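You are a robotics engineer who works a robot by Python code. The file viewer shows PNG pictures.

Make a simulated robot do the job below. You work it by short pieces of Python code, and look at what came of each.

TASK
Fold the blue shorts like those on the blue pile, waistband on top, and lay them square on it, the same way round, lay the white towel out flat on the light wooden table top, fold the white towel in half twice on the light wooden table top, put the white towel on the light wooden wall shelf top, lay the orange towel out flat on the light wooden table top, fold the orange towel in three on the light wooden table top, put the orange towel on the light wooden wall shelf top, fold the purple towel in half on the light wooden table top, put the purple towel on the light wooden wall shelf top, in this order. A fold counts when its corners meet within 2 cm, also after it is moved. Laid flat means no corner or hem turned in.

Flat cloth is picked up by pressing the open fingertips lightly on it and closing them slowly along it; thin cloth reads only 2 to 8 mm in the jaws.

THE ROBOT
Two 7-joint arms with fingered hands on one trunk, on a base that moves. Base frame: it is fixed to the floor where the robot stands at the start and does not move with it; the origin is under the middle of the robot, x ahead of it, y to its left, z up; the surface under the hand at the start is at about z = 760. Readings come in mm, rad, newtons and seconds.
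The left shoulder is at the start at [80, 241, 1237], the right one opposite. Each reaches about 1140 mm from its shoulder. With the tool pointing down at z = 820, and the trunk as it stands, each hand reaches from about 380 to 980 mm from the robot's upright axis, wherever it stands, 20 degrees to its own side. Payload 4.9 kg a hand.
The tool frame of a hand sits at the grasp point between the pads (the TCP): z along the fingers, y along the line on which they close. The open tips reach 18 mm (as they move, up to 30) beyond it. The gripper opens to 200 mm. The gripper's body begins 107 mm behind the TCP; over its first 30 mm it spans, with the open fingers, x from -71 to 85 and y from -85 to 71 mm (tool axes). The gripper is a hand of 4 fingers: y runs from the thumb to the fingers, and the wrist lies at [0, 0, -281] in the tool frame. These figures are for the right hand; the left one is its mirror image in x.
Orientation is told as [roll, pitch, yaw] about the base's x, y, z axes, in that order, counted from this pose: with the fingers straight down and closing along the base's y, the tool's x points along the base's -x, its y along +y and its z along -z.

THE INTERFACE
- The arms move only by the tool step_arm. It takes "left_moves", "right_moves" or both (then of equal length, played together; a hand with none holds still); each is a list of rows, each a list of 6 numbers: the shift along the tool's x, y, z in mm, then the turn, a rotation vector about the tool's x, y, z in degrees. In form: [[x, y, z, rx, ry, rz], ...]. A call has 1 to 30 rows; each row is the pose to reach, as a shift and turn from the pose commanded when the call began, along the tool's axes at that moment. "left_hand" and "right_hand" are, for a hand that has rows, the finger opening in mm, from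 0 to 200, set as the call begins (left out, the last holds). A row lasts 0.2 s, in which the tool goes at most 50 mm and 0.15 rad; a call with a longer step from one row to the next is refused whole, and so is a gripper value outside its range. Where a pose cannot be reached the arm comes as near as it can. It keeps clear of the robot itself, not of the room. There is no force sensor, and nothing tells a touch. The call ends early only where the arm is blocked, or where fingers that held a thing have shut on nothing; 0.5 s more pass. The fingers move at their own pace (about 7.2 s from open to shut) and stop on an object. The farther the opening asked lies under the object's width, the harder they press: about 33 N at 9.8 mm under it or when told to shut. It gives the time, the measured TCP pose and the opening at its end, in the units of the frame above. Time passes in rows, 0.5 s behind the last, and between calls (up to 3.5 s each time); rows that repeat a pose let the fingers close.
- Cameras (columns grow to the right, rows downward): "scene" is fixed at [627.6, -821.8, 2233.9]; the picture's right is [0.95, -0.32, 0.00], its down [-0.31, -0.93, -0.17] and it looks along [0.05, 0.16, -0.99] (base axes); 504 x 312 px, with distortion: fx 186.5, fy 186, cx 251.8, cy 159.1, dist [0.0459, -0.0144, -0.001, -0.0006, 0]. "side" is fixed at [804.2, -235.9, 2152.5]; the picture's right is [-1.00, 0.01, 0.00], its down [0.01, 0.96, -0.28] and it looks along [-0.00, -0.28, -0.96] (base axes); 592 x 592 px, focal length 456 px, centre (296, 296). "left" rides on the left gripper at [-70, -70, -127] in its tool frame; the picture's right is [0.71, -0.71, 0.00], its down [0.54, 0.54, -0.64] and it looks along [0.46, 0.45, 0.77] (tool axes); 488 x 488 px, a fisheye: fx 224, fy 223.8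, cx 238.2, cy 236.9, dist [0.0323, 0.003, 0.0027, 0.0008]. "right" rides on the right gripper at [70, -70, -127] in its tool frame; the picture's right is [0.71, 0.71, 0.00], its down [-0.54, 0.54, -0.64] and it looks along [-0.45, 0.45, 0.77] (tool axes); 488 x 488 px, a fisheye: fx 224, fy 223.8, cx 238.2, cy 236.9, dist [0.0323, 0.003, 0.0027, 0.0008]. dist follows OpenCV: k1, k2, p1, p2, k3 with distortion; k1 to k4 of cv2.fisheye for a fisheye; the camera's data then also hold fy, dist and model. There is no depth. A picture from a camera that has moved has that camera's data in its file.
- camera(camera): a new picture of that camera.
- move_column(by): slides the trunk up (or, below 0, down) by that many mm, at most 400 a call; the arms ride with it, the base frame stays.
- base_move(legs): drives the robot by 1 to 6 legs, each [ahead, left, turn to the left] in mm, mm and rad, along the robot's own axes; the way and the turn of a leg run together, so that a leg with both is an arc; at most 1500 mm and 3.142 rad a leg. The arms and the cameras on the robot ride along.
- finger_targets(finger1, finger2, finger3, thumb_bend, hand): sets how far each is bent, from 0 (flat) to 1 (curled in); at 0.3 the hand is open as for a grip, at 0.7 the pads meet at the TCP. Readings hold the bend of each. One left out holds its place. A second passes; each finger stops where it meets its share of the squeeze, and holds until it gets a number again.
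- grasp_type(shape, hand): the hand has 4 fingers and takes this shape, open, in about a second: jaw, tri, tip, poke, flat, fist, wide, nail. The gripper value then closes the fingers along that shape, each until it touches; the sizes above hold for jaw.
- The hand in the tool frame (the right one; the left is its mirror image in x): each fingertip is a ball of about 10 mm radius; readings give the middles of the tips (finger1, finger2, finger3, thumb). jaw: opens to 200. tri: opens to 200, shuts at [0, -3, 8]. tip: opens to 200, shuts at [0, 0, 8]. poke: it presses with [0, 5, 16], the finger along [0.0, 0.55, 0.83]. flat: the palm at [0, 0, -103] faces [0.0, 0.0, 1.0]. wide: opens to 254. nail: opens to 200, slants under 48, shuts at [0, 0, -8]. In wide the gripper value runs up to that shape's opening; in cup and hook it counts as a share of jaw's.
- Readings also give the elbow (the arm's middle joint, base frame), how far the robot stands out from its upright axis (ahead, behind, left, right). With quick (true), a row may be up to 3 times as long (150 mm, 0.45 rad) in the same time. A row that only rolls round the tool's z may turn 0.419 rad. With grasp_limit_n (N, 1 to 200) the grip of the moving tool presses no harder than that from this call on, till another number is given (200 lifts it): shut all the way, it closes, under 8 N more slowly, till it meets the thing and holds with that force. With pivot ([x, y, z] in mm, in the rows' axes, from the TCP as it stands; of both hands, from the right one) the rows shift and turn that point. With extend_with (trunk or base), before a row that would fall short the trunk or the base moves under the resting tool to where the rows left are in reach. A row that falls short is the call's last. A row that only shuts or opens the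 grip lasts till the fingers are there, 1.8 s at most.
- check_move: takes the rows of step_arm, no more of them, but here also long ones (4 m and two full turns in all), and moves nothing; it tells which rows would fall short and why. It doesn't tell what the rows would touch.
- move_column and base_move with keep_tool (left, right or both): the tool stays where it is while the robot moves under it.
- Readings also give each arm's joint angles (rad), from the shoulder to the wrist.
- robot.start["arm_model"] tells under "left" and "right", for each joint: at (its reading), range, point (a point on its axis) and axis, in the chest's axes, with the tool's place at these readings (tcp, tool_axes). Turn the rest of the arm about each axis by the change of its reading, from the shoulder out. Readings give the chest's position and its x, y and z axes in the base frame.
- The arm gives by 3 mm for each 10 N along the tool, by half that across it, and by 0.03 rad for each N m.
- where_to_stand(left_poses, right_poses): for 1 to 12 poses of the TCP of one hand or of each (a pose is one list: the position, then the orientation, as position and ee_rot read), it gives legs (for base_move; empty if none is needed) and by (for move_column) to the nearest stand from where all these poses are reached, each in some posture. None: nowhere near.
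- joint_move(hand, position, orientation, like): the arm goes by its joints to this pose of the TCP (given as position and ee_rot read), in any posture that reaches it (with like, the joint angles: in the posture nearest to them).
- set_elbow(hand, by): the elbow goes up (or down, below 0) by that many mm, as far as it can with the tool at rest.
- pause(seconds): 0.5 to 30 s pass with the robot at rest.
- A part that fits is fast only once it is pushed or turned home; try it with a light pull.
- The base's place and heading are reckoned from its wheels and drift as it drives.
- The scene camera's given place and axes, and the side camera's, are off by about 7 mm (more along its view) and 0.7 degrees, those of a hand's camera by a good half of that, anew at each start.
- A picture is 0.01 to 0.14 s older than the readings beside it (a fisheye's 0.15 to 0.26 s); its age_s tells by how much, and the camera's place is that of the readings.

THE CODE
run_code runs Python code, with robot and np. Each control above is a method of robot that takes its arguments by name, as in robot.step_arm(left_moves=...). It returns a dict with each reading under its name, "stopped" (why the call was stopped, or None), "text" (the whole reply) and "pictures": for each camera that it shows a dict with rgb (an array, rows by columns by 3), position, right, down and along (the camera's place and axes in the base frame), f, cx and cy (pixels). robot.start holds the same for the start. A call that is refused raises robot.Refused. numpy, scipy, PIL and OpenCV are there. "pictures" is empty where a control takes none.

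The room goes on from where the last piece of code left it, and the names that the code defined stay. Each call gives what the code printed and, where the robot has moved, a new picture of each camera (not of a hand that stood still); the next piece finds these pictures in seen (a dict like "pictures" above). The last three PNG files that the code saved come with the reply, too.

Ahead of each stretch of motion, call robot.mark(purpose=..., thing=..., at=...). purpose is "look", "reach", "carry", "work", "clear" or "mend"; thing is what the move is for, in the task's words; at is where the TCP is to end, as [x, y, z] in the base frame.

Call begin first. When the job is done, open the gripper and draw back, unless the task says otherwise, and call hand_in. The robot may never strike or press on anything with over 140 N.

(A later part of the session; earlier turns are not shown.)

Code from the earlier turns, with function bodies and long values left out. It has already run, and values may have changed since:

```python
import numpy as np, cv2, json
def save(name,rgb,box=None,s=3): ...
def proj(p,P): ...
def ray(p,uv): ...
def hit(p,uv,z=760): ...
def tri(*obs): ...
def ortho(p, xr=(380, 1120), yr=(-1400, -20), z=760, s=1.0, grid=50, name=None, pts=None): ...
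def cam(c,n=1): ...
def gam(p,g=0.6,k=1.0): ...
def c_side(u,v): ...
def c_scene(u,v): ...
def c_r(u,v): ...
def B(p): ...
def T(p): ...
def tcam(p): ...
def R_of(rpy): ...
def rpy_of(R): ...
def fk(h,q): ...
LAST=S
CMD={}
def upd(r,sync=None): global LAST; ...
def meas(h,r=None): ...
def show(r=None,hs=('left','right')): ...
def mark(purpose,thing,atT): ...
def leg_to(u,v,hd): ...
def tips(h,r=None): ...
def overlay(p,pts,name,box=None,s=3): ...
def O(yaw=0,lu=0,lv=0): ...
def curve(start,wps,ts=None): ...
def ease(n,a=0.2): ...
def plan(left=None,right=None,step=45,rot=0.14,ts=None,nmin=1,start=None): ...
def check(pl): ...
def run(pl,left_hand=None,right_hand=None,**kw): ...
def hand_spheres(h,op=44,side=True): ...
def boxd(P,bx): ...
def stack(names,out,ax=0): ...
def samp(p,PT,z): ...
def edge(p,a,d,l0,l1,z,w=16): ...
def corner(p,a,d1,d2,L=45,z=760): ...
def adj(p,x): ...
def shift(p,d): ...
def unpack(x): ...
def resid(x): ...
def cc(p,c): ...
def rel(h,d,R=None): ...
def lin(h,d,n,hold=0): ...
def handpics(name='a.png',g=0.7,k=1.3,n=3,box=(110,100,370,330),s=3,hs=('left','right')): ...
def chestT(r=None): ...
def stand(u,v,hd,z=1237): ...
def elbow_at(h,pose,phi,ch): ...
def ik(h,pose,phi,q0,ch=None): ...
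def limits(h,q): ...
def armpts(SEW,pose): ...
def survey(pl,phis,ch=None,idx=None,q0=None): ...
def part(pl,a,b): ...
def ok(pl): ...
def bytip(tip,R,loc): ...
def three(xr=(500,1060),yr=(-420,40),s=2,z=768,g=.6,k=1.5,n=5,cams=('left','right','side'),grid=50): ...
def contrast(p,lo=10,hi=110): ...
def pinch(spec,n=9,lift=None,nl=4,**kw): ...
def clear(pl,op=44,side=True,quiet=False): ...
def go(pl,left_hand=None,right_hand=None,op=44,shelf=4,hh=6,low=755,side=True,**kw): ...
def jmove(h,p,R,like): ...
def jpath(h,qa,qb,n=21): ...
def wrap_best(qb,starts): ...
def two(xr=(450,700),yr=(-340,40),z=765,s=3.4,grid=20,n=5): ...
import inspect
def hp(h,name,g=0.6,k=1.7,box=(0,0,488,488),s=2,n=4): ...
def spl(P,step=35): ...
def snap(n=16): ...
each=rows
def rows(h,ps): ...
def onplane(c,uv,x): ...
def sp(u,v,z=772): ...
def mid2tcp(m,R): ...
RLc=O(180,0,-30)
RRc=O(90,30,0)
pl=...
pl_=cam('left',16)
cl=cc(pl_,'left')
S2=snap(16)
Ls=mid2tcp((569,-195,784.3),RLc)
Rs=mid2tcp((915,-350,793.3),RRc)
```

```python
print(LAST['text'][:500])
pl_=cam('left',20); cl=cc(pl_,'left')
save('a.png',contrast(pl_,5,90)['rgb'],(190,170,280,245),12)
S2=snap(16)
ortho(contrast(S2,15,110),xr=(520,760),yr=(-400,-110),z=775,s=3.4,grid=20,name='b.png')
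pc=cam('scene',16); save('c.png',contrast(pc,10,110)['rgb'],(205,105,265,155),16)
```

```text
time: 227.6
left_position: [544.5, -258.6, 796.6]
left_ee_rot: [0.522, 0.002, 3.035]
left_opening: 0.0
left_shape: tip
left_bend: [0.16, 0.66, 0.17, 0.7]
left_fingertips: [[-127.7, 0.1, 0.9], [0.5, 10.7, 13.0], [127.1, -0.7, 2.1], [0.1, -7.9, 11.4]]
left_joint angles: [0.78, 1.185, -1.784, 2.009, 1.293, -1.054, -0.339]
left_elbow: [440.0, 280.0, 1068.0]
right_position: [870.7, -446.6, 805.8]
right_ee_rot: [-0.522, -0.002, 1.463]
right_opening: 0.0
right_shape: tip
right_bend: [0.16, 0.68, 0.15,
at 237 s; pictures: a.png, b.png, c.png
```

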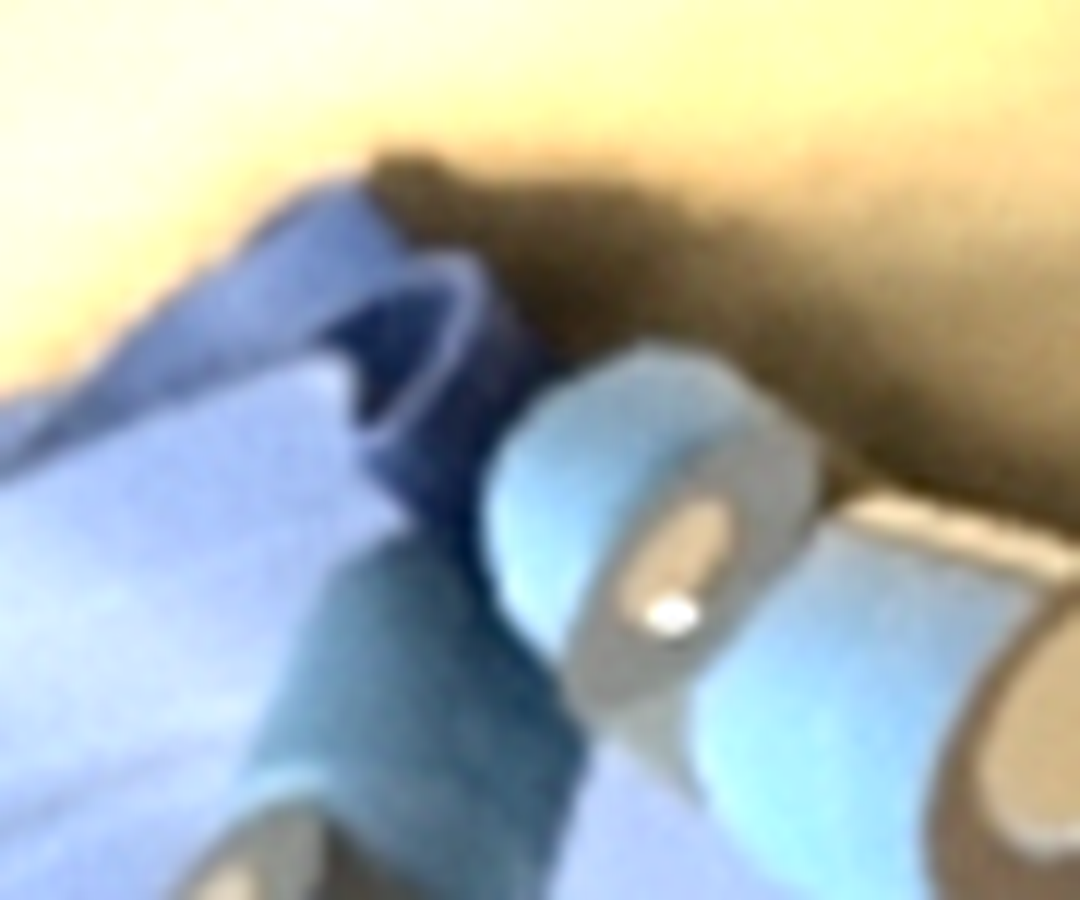

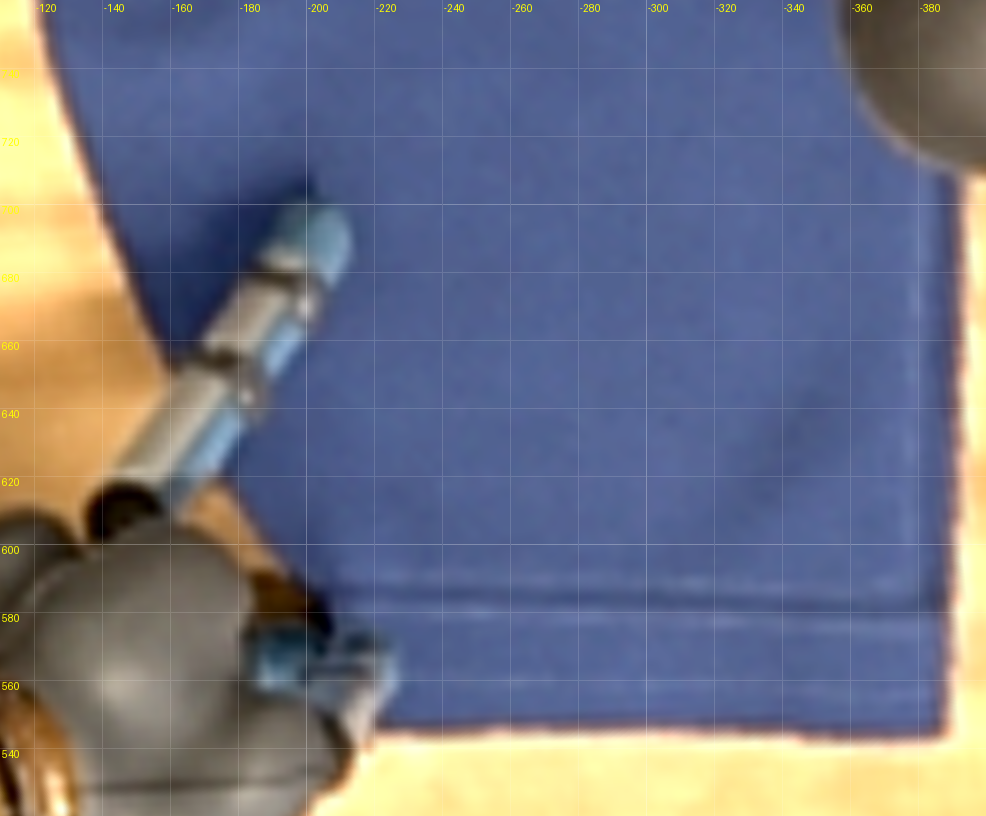

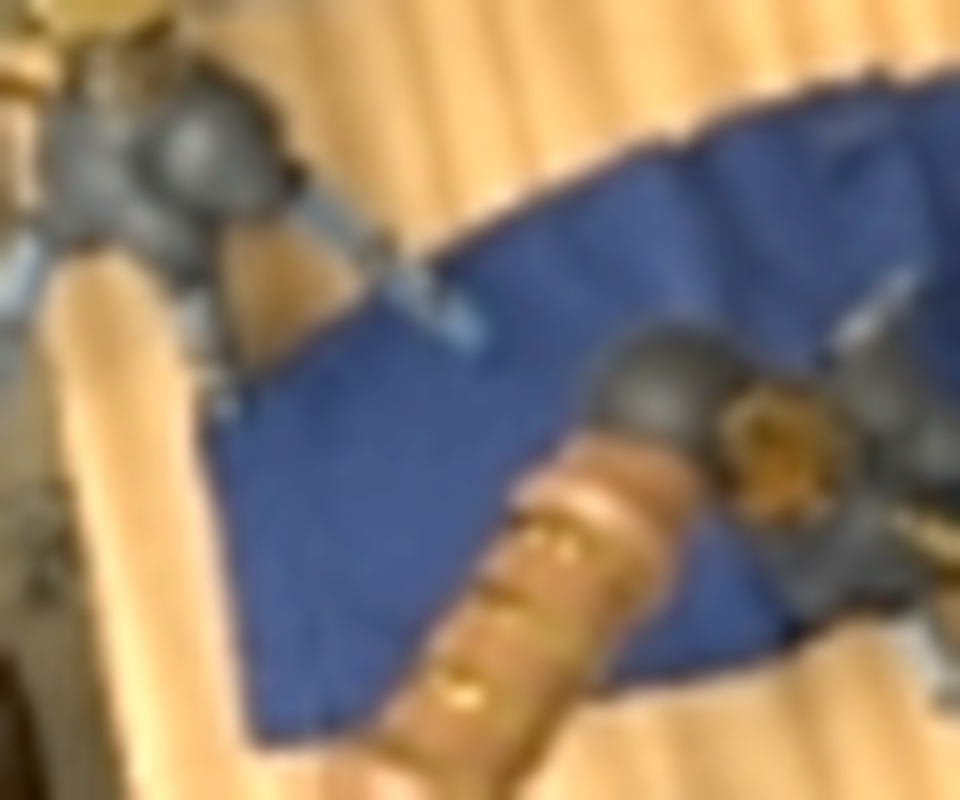

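```python
mark('mend','blue shorts',(569,-222,822))
pL=CMD['left'][0]; pR=CMD['right'][0]
go(plan(left=[(pL+[0,-8,16],RLc),(pL+[0,-22,26],RLc)],right=[(pR+[2,0,4],O(90,26)),(pR+[4,0,6],O(90,20))],nmin=6),right_hand=34,op=34)
show()
pl_=cam('left',12); cl=cc(pl_,'left')
save('a.png',contrast(pl_,5,90)['rgb'],(130,130,330,300),5)
S2=snap(16)
ortho(contrast(S2,15,110),xr=(520,1000),yr=(-430,-70),z=775,s=2,grid=20,name='b.png')
```

```text
rows 6 lshelf=329@5 lwall=475@0 llow=771@0 rshelf=82@5 rwall=237@5 rlow=777@0 hh=152@5
t 238.7 base T [   4. -175.] -0.1 chest z 1244.1
left: T [ 569.8 -221.1  822.8] rpy [ 29.9   0.  180. ] open 0.0 elbow [ 427.  310. 1082.] q [ 0.73  1.22 -1.74  2.02  1.31 -1.07 -0.28] err [ 0.8 -0.1 -0.1]
   tips [[-128.3, 0.4, -0.2], [0.5, 10.7, 13.0], [124.0, 0.5, 3.9], [0.1, -7.9, 11.4]] [0.16, 0.66, 0.19, 0.7]
right: T [ 917.  -352.3  812. ] rpy [-19.9  -0.1  90. ] open 34.9 elbow [ 495. -593. 1188.] q [ 0.49  1.47 -1.81  1.23 -1.86  1.06  0.85] err [-0.5  0.7  1.3]
   tips [[144.3, 0.9, -10.6], [-0.1, 26.2, 8.5], [-145.7, -0.5, -14.0], [-0.3, -27.0, 8.0]] [0.0, 0.63, 0.0, 0.63]
at 239 s; pictures: scene, right, left, side, a.png, b.png
```

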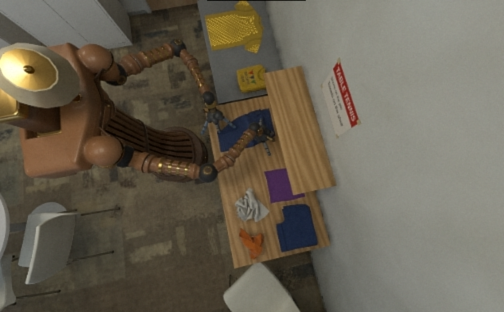

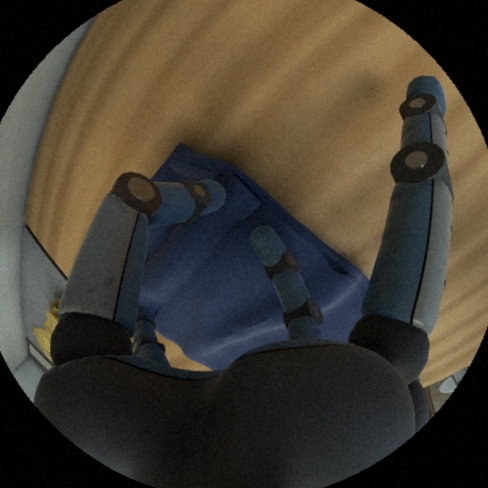

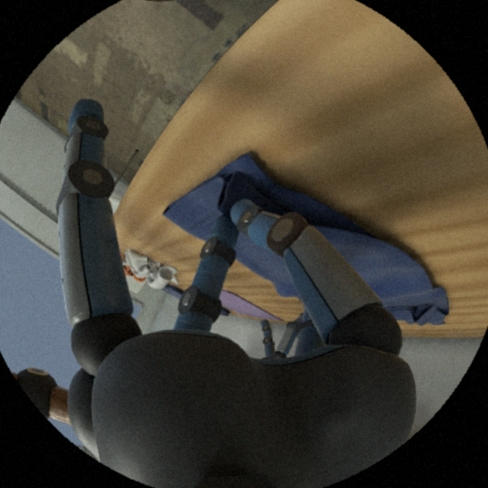

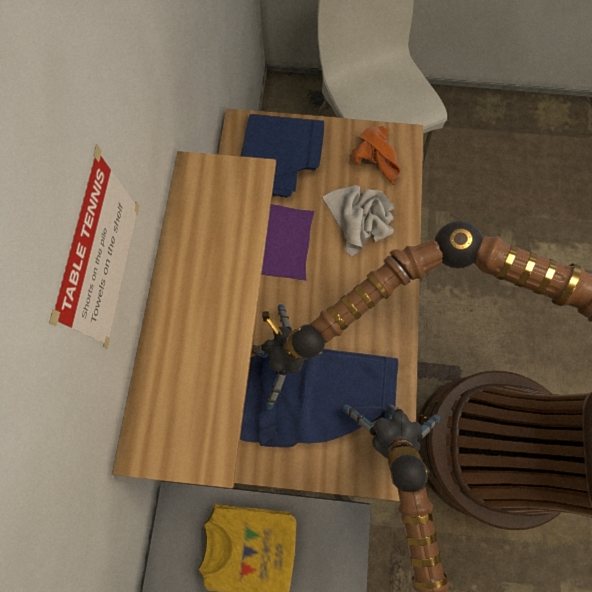

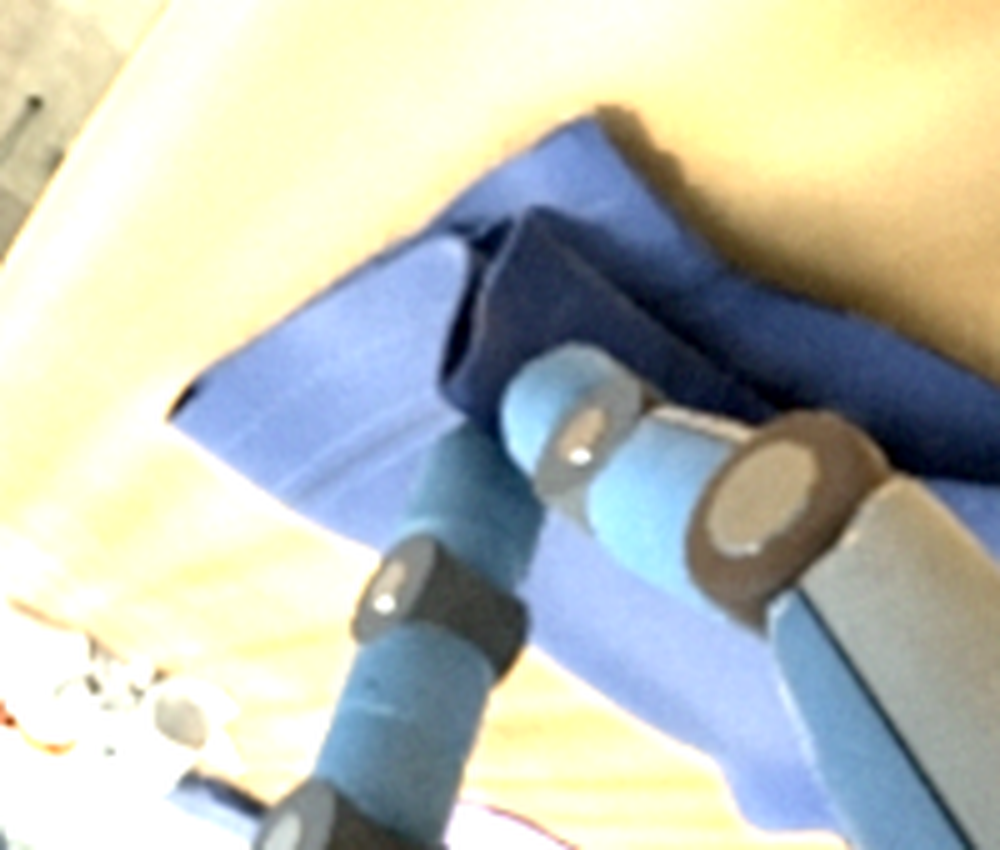

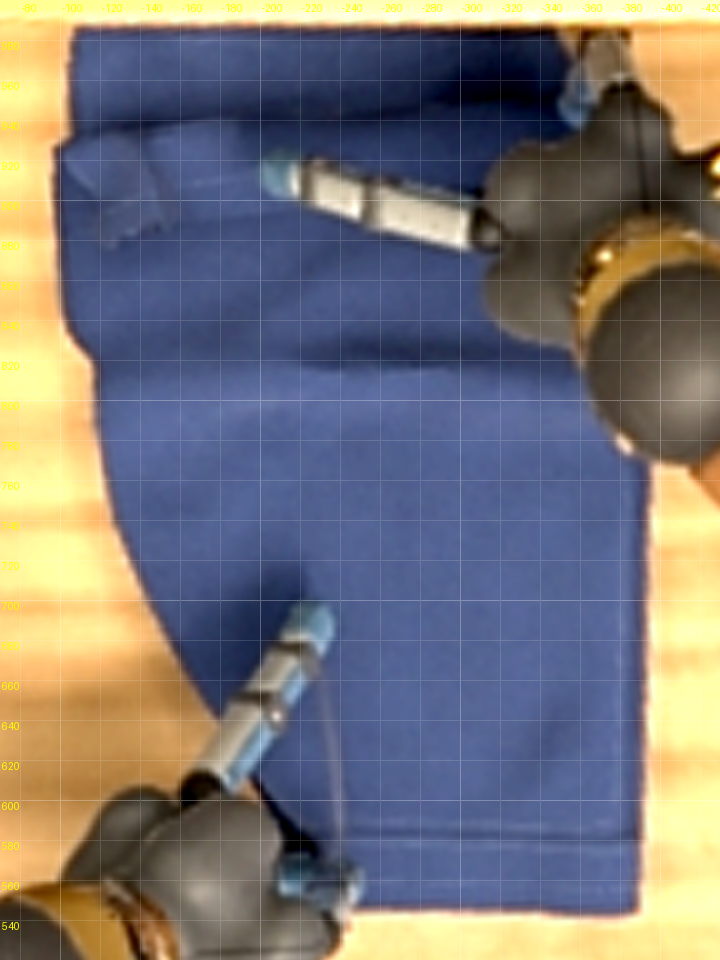

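```python
R4=O(90,4.5)
mark('mend','blue shorts',(912,-345,783))
go(plan(right=[((911,-347,803),O(90,9)),((911,-345,783),R4)],step=10),right_hand=30,op=30,shelf=2)
show(hs=('right',))
pinch({'right':(-13.5,0,0)},n=8,lift=(0,-2,18),nl=3)
show(hs=('right',))
b=hp('right','b.png',box=(110,90,390,320),s=4)
S2=snap(16)
ortho(contrast(S2,15,110),xr=(520,1000),yr=(-430,-70),z=775,s=2,grid=20,name='c.png')
```

```text
rows 9 rshelf=20@8 rwall=208@8 rlow=763@8 hh=153@0
t 241.0 base T [   4. -175.] -0.1 chest z 1244.2
right: T [ 911.1 -344.1  785.1] rpy [-4.4  0.2 90.2] open 28.8 elbow [ 517. -512. 1167.] q [ 0.3   1.41 -1.75  0.83 -1.61  1.26  0.55] err [0.1 0.9 2.1]
   tips [[146.1, -0.3, -12.6], [0.6, 23.8, 8.4], [-145.8, -0.2, -13.1], [-0.2, -25.6, 8.2]] [0.0, 0.65, 0.0, 0.64]
t 243.7 base T [   4. -175.] -0.1 chest z 1244.1
right: T [ 897.4 -346.1  801.8] rpy [-4.5  0.3 90.2] open 0.0 elbow [ 513. -537. 1179.] q [ 0.36  1.44 -1.76  0.95 -1.62  1.28  0.61] err [-0.1  0.9  0.8]
   tips [[119.6, 0.7, 5.0], [1.3, 9.7, 9.8], [-119.7, 0.3, 3.3], [0.0, -2.1, 8.4]] [0.23, 0.69, 0.23, 0.7]
at 244 s; pictures: scene, right, side, b.png, c.png
```

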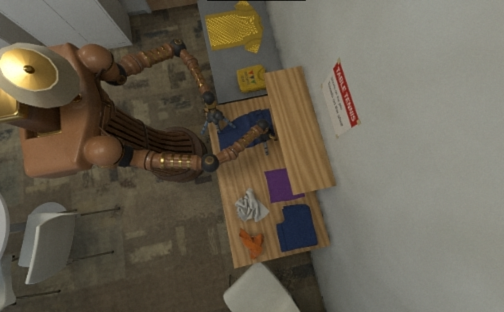

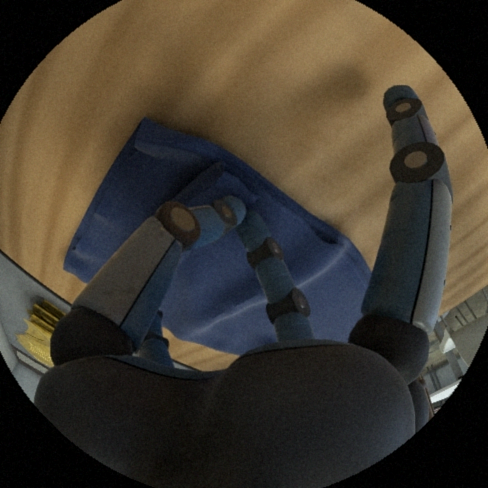

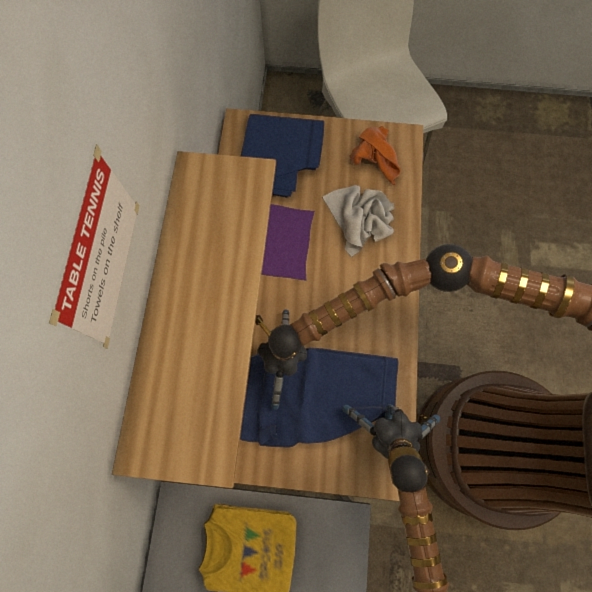

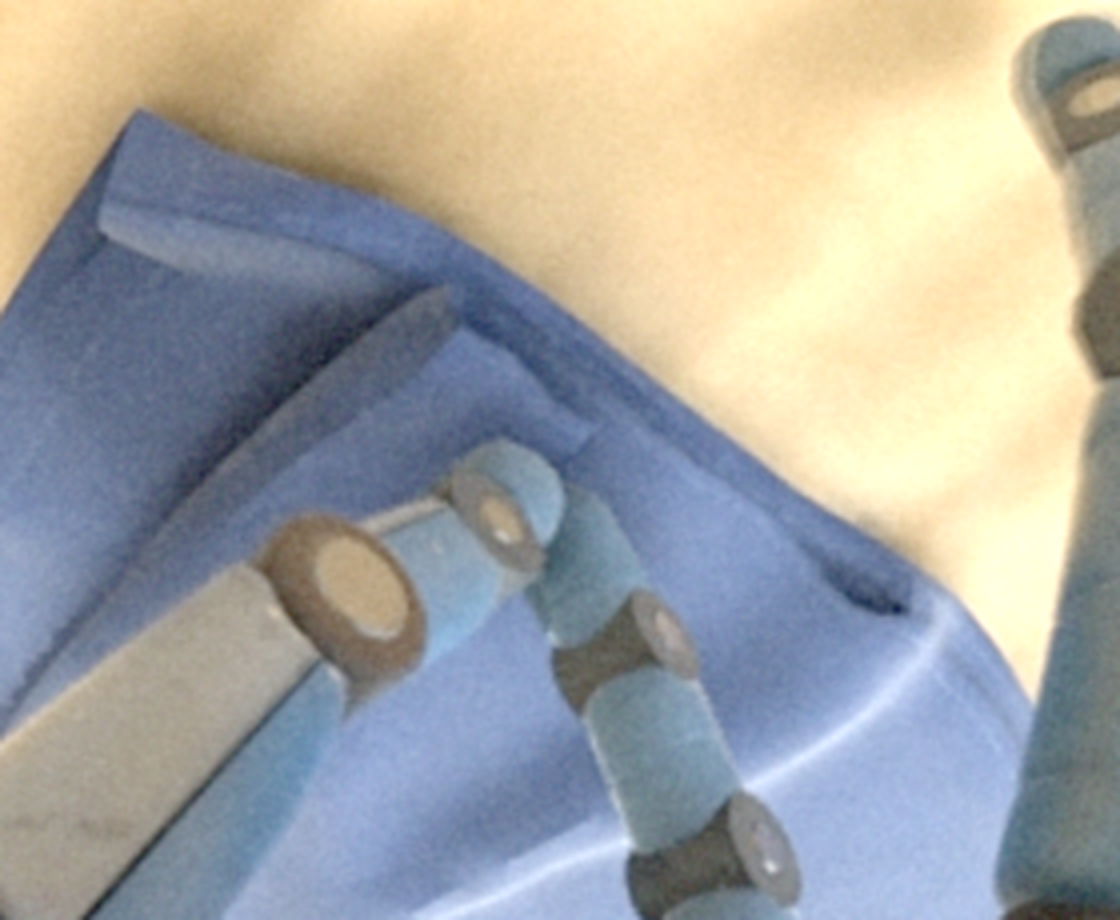

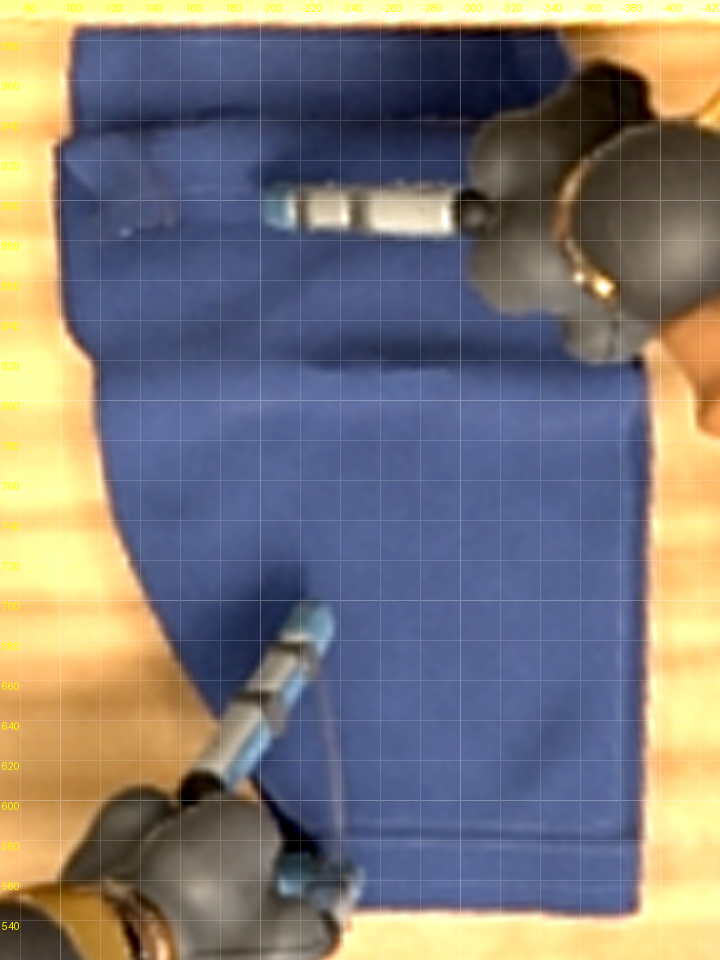

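```python
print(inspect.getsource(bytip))
RLp=O(180,4,-30); RRd=O(90,0,-14); F3=(-146,0,-13)
def tcp_for(c,R,loc): return np.array(c,float)-R@np.array(loc,float)
Lp=tcp_for((564,-221,770.3),RLp,LAST['left_fingertips'][3])
Rd=lambda u,v,z: tcp_for((u,v,z),RRd,F3)
print(Lp,Rd(590,-325,773))
mark('mend','blue shorts',Rd(590,-350,773))
pL=CMD['left'][0]
pl=plan(left=[(pL+[0,-1,-1],RLc),(pL+[0,-3,-4],RLc),(Lp+[0,0,12],RLp),(Lp,RLp)],
        right=[((880,-375,835),O(90,2,-3)),((730,-455,850),O(90,0,-11)),(Rd(592,-325,800),RRd),(Rd(590,-325,773),RRd)],ts=[0,1,2.6,4.2,5.2],step=36)
go(pl,right_hand=40,op=40,hh=10,low=752)
show()
print(T(tips('right')).round(1)); print(T(tips('left')).round(1))
S2=snap(16)
ortho(contrast(S2,15,110),xr=(520,1000),yr=(-430,-70),z=775,s=2,grid=20,name='c.png')
a=hp('left','a.png',box=(130,130,330,300),s=5)
```

```text
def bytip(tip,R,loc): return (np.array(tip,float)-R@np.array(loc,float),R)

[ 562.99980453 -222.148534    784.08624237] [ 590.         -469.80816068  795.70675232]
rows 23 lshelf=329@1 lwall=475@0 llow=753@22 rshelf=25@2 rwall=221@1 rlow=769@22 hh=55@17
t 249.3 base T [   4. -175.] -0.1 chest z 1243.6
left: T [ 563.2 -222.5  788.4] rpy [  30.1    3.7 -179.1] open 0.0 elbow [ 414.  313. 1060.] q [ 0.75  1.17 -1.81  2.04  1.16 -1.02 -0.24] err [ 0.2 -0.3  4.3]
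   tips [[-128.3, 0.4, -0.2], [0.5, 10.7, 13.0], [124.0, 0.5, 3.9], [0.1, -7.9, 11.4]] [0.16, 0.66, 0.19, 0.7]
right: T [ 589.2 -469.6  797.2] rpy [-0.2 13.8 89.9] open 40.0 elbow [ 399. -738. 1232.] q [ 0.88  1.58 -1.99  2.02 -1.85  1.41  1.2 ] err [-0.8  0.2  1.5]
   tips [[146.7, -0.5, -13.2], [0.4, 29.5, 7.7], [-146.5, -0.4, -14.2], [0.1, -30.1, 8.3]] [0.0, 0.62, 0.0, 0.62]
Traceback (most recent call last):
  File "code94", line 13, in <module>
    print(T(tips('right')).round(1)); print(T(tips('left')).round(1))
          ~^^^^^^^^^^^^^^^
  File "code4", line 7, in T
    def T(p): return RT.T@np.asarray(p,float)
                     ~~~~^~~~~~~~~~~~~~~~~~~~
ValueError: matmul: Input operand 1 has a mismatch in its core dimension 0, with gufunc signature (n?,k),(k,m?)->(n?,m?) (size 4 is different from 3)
at 249 s; pictures: scene, right, left, side
```

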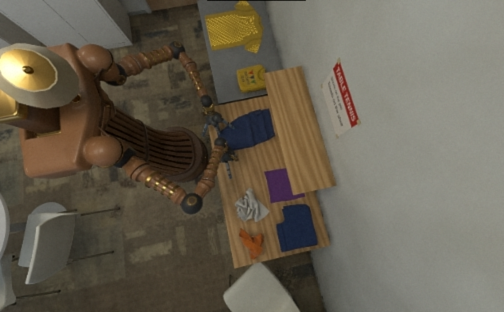

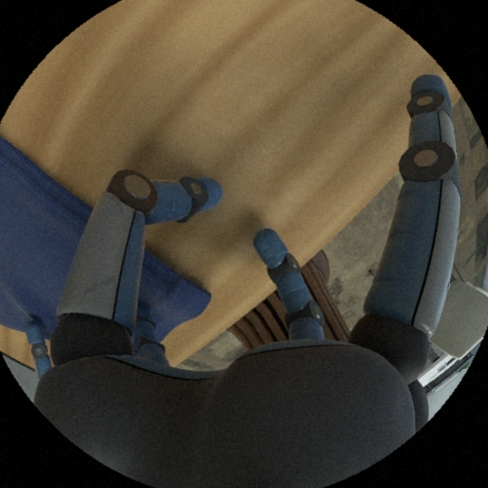

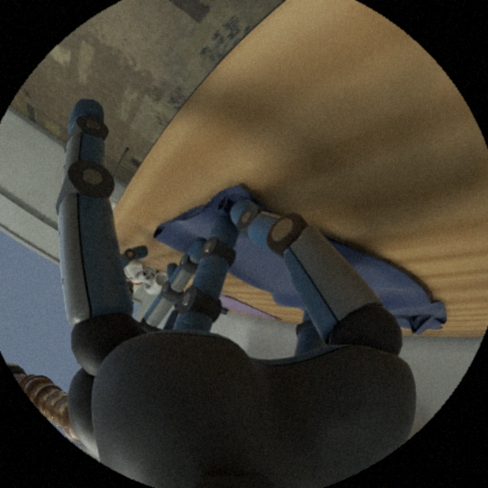

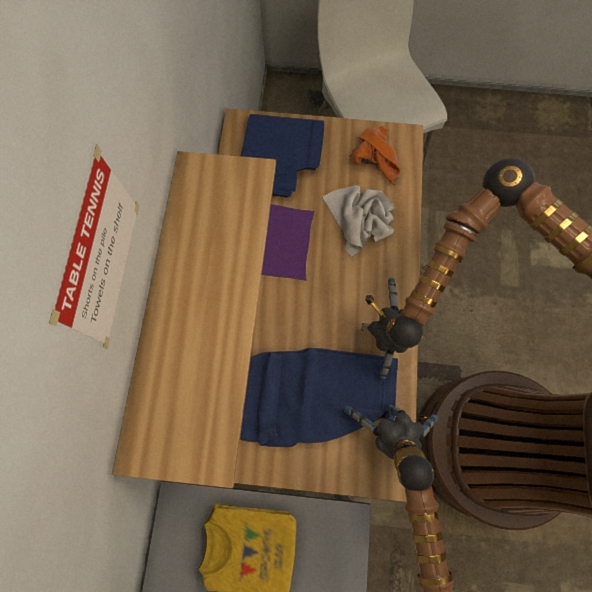

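```python
def tipsT(h):
    p,R=meas(h); return (p+np.array(LAST[h+'_fingertips'])@R.T).round(1)
print(tipsT('right'));print(tipsT('left'))
S2=snap(16)
ortho(contrast(S2,15,110),xr=(520,760),yr=(-420,-110),z=775,s=3.2,grid=20,name='c.png')
pl_=cam('left',16); save('a.png',contrast(pl_,5,90)['rgb'],(150,165,290,265),8)
pr=cam('right',16); save('b.png',contrast(pr,5,90)['rgb'],(0,220,240,380),5)
```

```text
[[ 589.4 -608.9  845. ]
 [ 559.7 -471.8  789.7]
 [ 589.8 -323.9  776. ]
 [ 619.3 -471.7  789.3]]
[[ 435.2 -224.7  780.4]
 [ 564.3 -238.2  782.6]
 [ 687.2 -222.9  793.3]
 [ 564.2 -221.3  774.6]]
at 259 s; pictures: c.png, a.png, b.png
```

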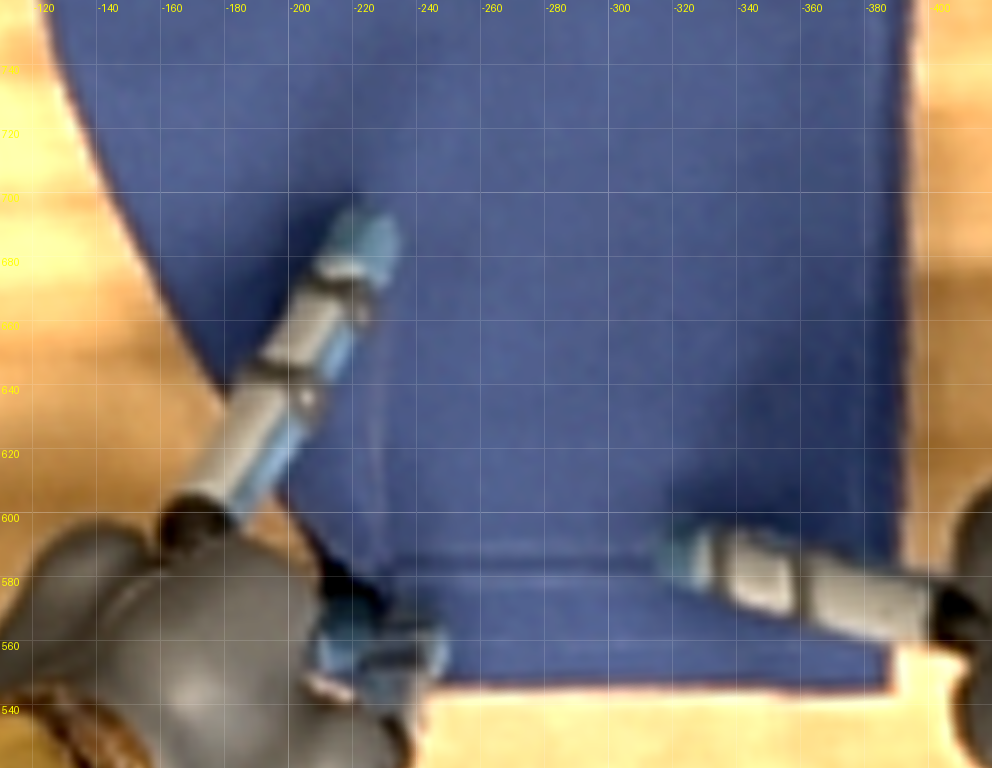

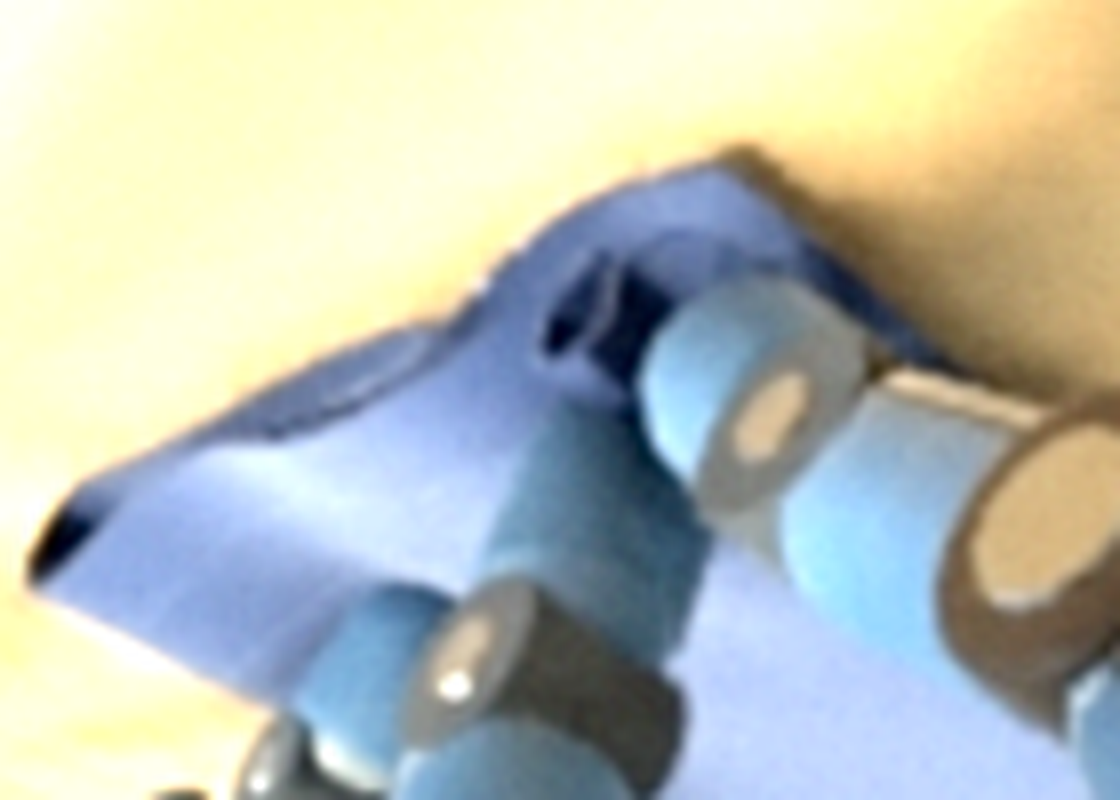

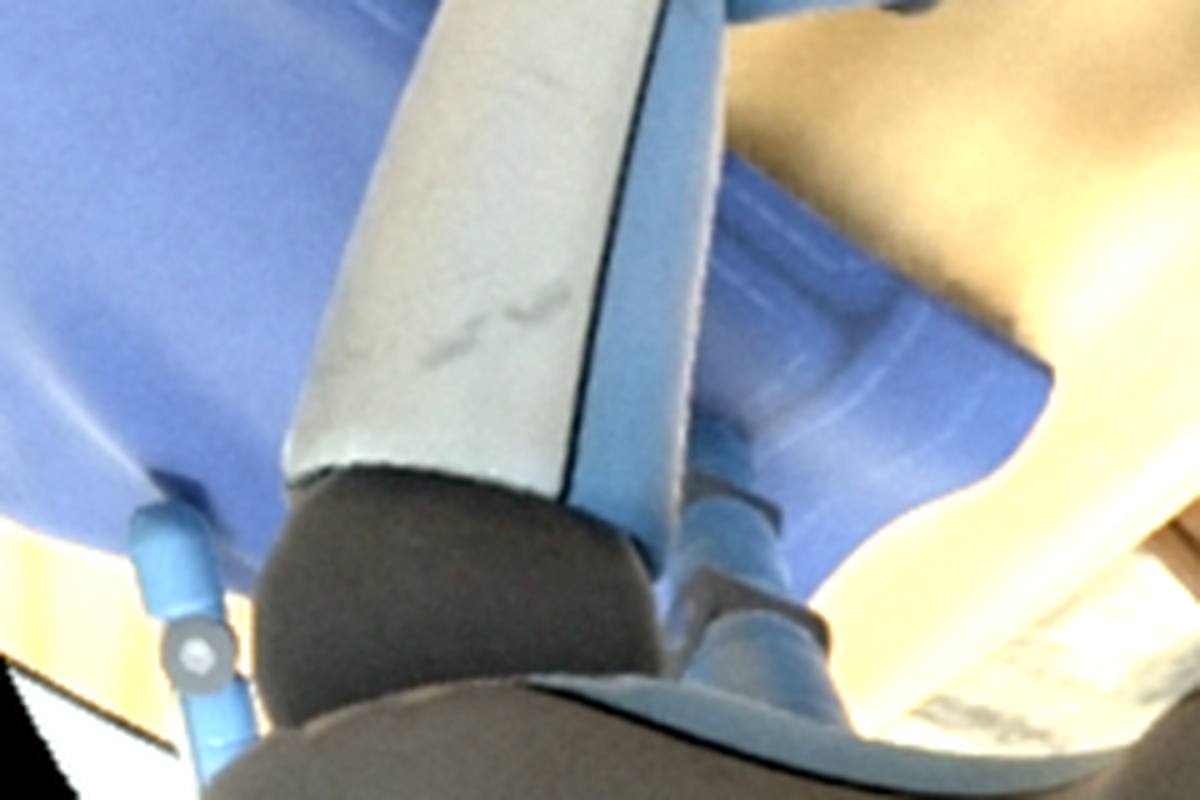

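```python
F2=LAST['left_fingertips'][1]
RLq=O(180,4,-6)
wp=[bytip((565,-232,797),O(180,4,-22),F2),bytip((567,-210,793),O(180,4,-10),F2),bytip((567,-207,783),RLq,F2),bytip((566,-229,782),RLq,F2),bytip((566,-230,773.3),RLq,F2)]
mark('mend','blue shorts',wp[-1][0])
go(plan(left=wp,step=9),op=4,low=750)
show(); print(tipsT('left'))
pl_=cam('left',12); save('a.png',contrast(pl_,5,90)['rgb'],(130,150,300,290),7)
```

```text
rows 28 lshelf=337@16 lwall=480@21 llow=763@0 hh=65@27
t 265.2 base T [   4. -175.] -0.1 chest z 1244.3
left: T [ 564.8 -219.6  787.6] rpy [   6.1    3.8 -179.9] open 0.0 elbow [ 492.  219. 1125.] q [ 0.46  1.32 -1.79  1.96  1.18 -1.36 -0.02] err [ 0.2 -1.6  2.6]
   tips [[-128.3, 0.4, -0.2], [0.0, 8.4, 13.4], [123.2, -0.8, 4.0], [0.1, -7.9, 11.4]] [0.16, 0.66, 0.19, 0.7]
right: T [ 589.2 -469.7  797.1] rpy [-0.2 13.7 90. ] open 40.0 elbow [ 399. -738. 1233.] q [ 0.88  1.58 -1.99  2.02 -1.85  1.41  1.2 ] err [-0.8  0.1  1.4]
   tips [[146.7, -0.5, -13.2], [0.4, 29.5, 7.7], [-146.5, -0.4, -14.2], [0.1, -30.1, 8.3]] [0.0, 0.62, 0.0, 0.62]
[[ 436.8 -220.1  779.4]
 [ 565.6 -229.3  775.2]
 [ 688.  -219.   791.7]
 [ 565.7 -212.9  775.5]]
at 266 s; pictures: scene, left, side, a.png
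```

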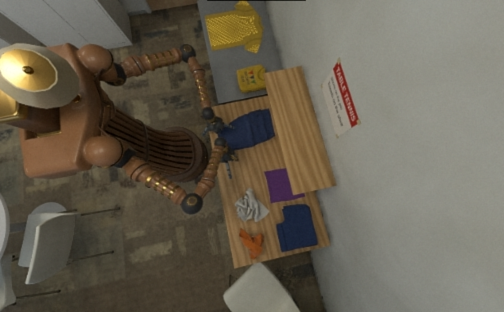

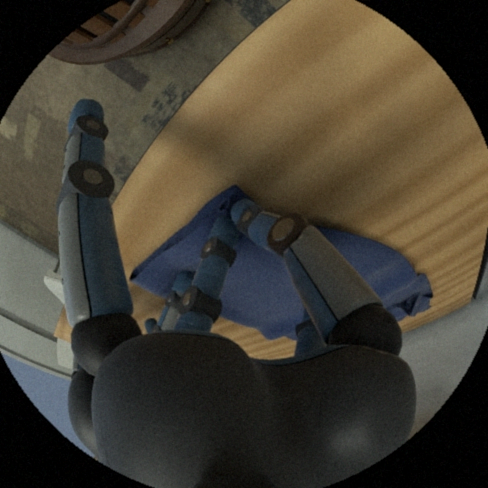

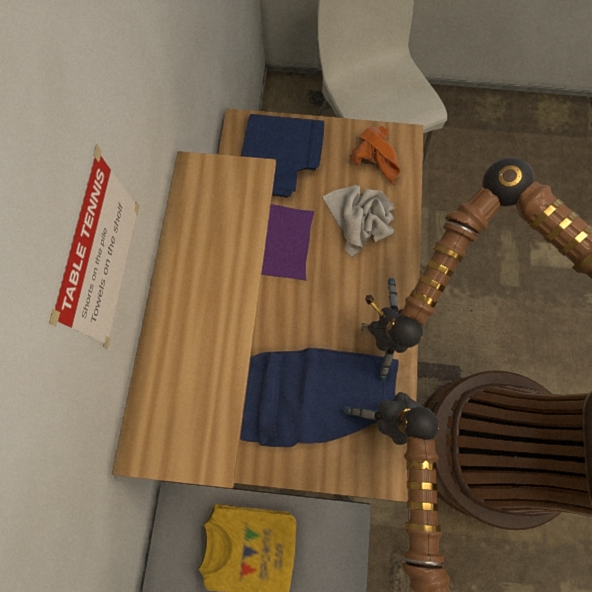

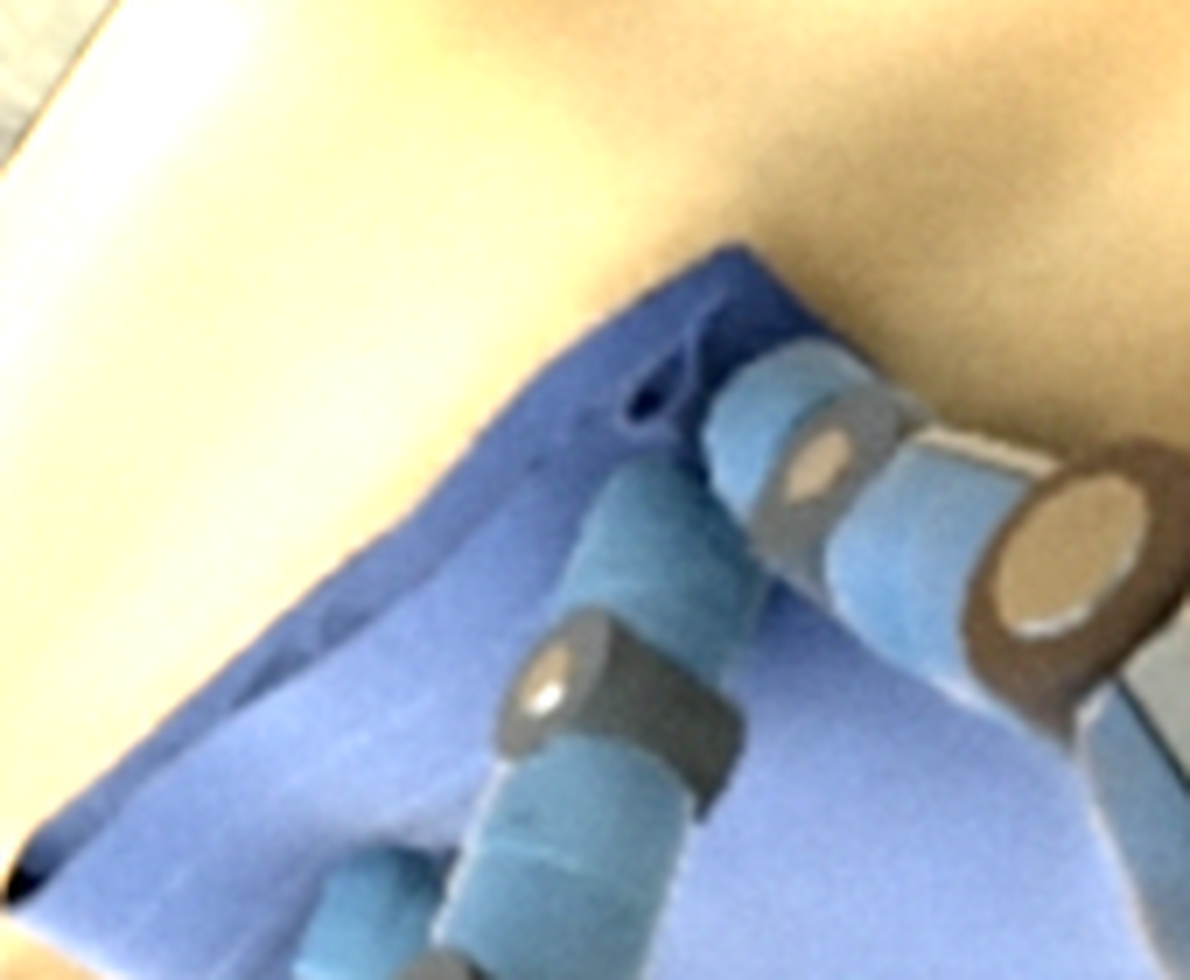

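```python
S0=snap(16)
mark('mend','blue shorts',Rd(590,-345,772))
go(each('right',[Rd(590,-325-d,772.2) for d in (0,3,7,11,15,18,20)],RRd),op=40,low=750)
show(); print(tipsT('right'))
S2=snap(16)
ortho(contrast(S0,15,110),xr=(520,1000),yr=(-430,-70),z=775,s=2,grid=20,name='a.png')
ortho(contrast(S2,15,110),xr=(520,1000),yr=(-430,-70),z=775,s=2,grid=20,name='b.png')
pl_=cam('left',12); save('c.png',contrast(pl_,5,90)['rgb'],(110,150,300,310),6)
```

```text
rows 7 rshelf=301@0 rwall=518@0 rlow=768@0 hh=56@0
t 267.5 base T [   4. -175.] -0.1 chest z 1244.2
left: T [ 564.8 -219.6  787.7] rpy [   6.1    3.8 -179.9] open 0.0 elbow [ 492.  219. 1125.] q [ 0.46  1.32 -1.79  1.96  1.18 -1.36 -0.02] err [ 0.2 -1.6  2.7]
   tips [[-128.3, 0.4, -0.2], [0.0, 8.4, 13.4], [123.2, -0.8, 4.0], [0.1, -7.9, 11.4]] [0.16, 0.66, 0.19, 0.7]
right: T [ 589.6 -489.5  796.5] rpy [-0.2 13.6 89.8] open 40.0 elbow [ 388. -748. 1236.] q [ 0.91  1.59 -2.    2.02 -1.86  1.4   1.17] err [-0.4  0.3  1.6]
   tips [[146.7, -0.5, -13.2], [0.4, 29.5, 7.7], [-145.9, 0.2, -13.1], [0.1, -30.1, 8.3]] [0.0, 0.62, 0.0, 0.62]
[[ 589.7 -629.   843.8]
 [ 560.1 -491.6  789. ]
 [ 589.7 -344.6  775. ]
 [ 619.7 -491.6  788.6]]
at 268 s; pictures: scene, right, side, a.png, b.png, c.png
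```

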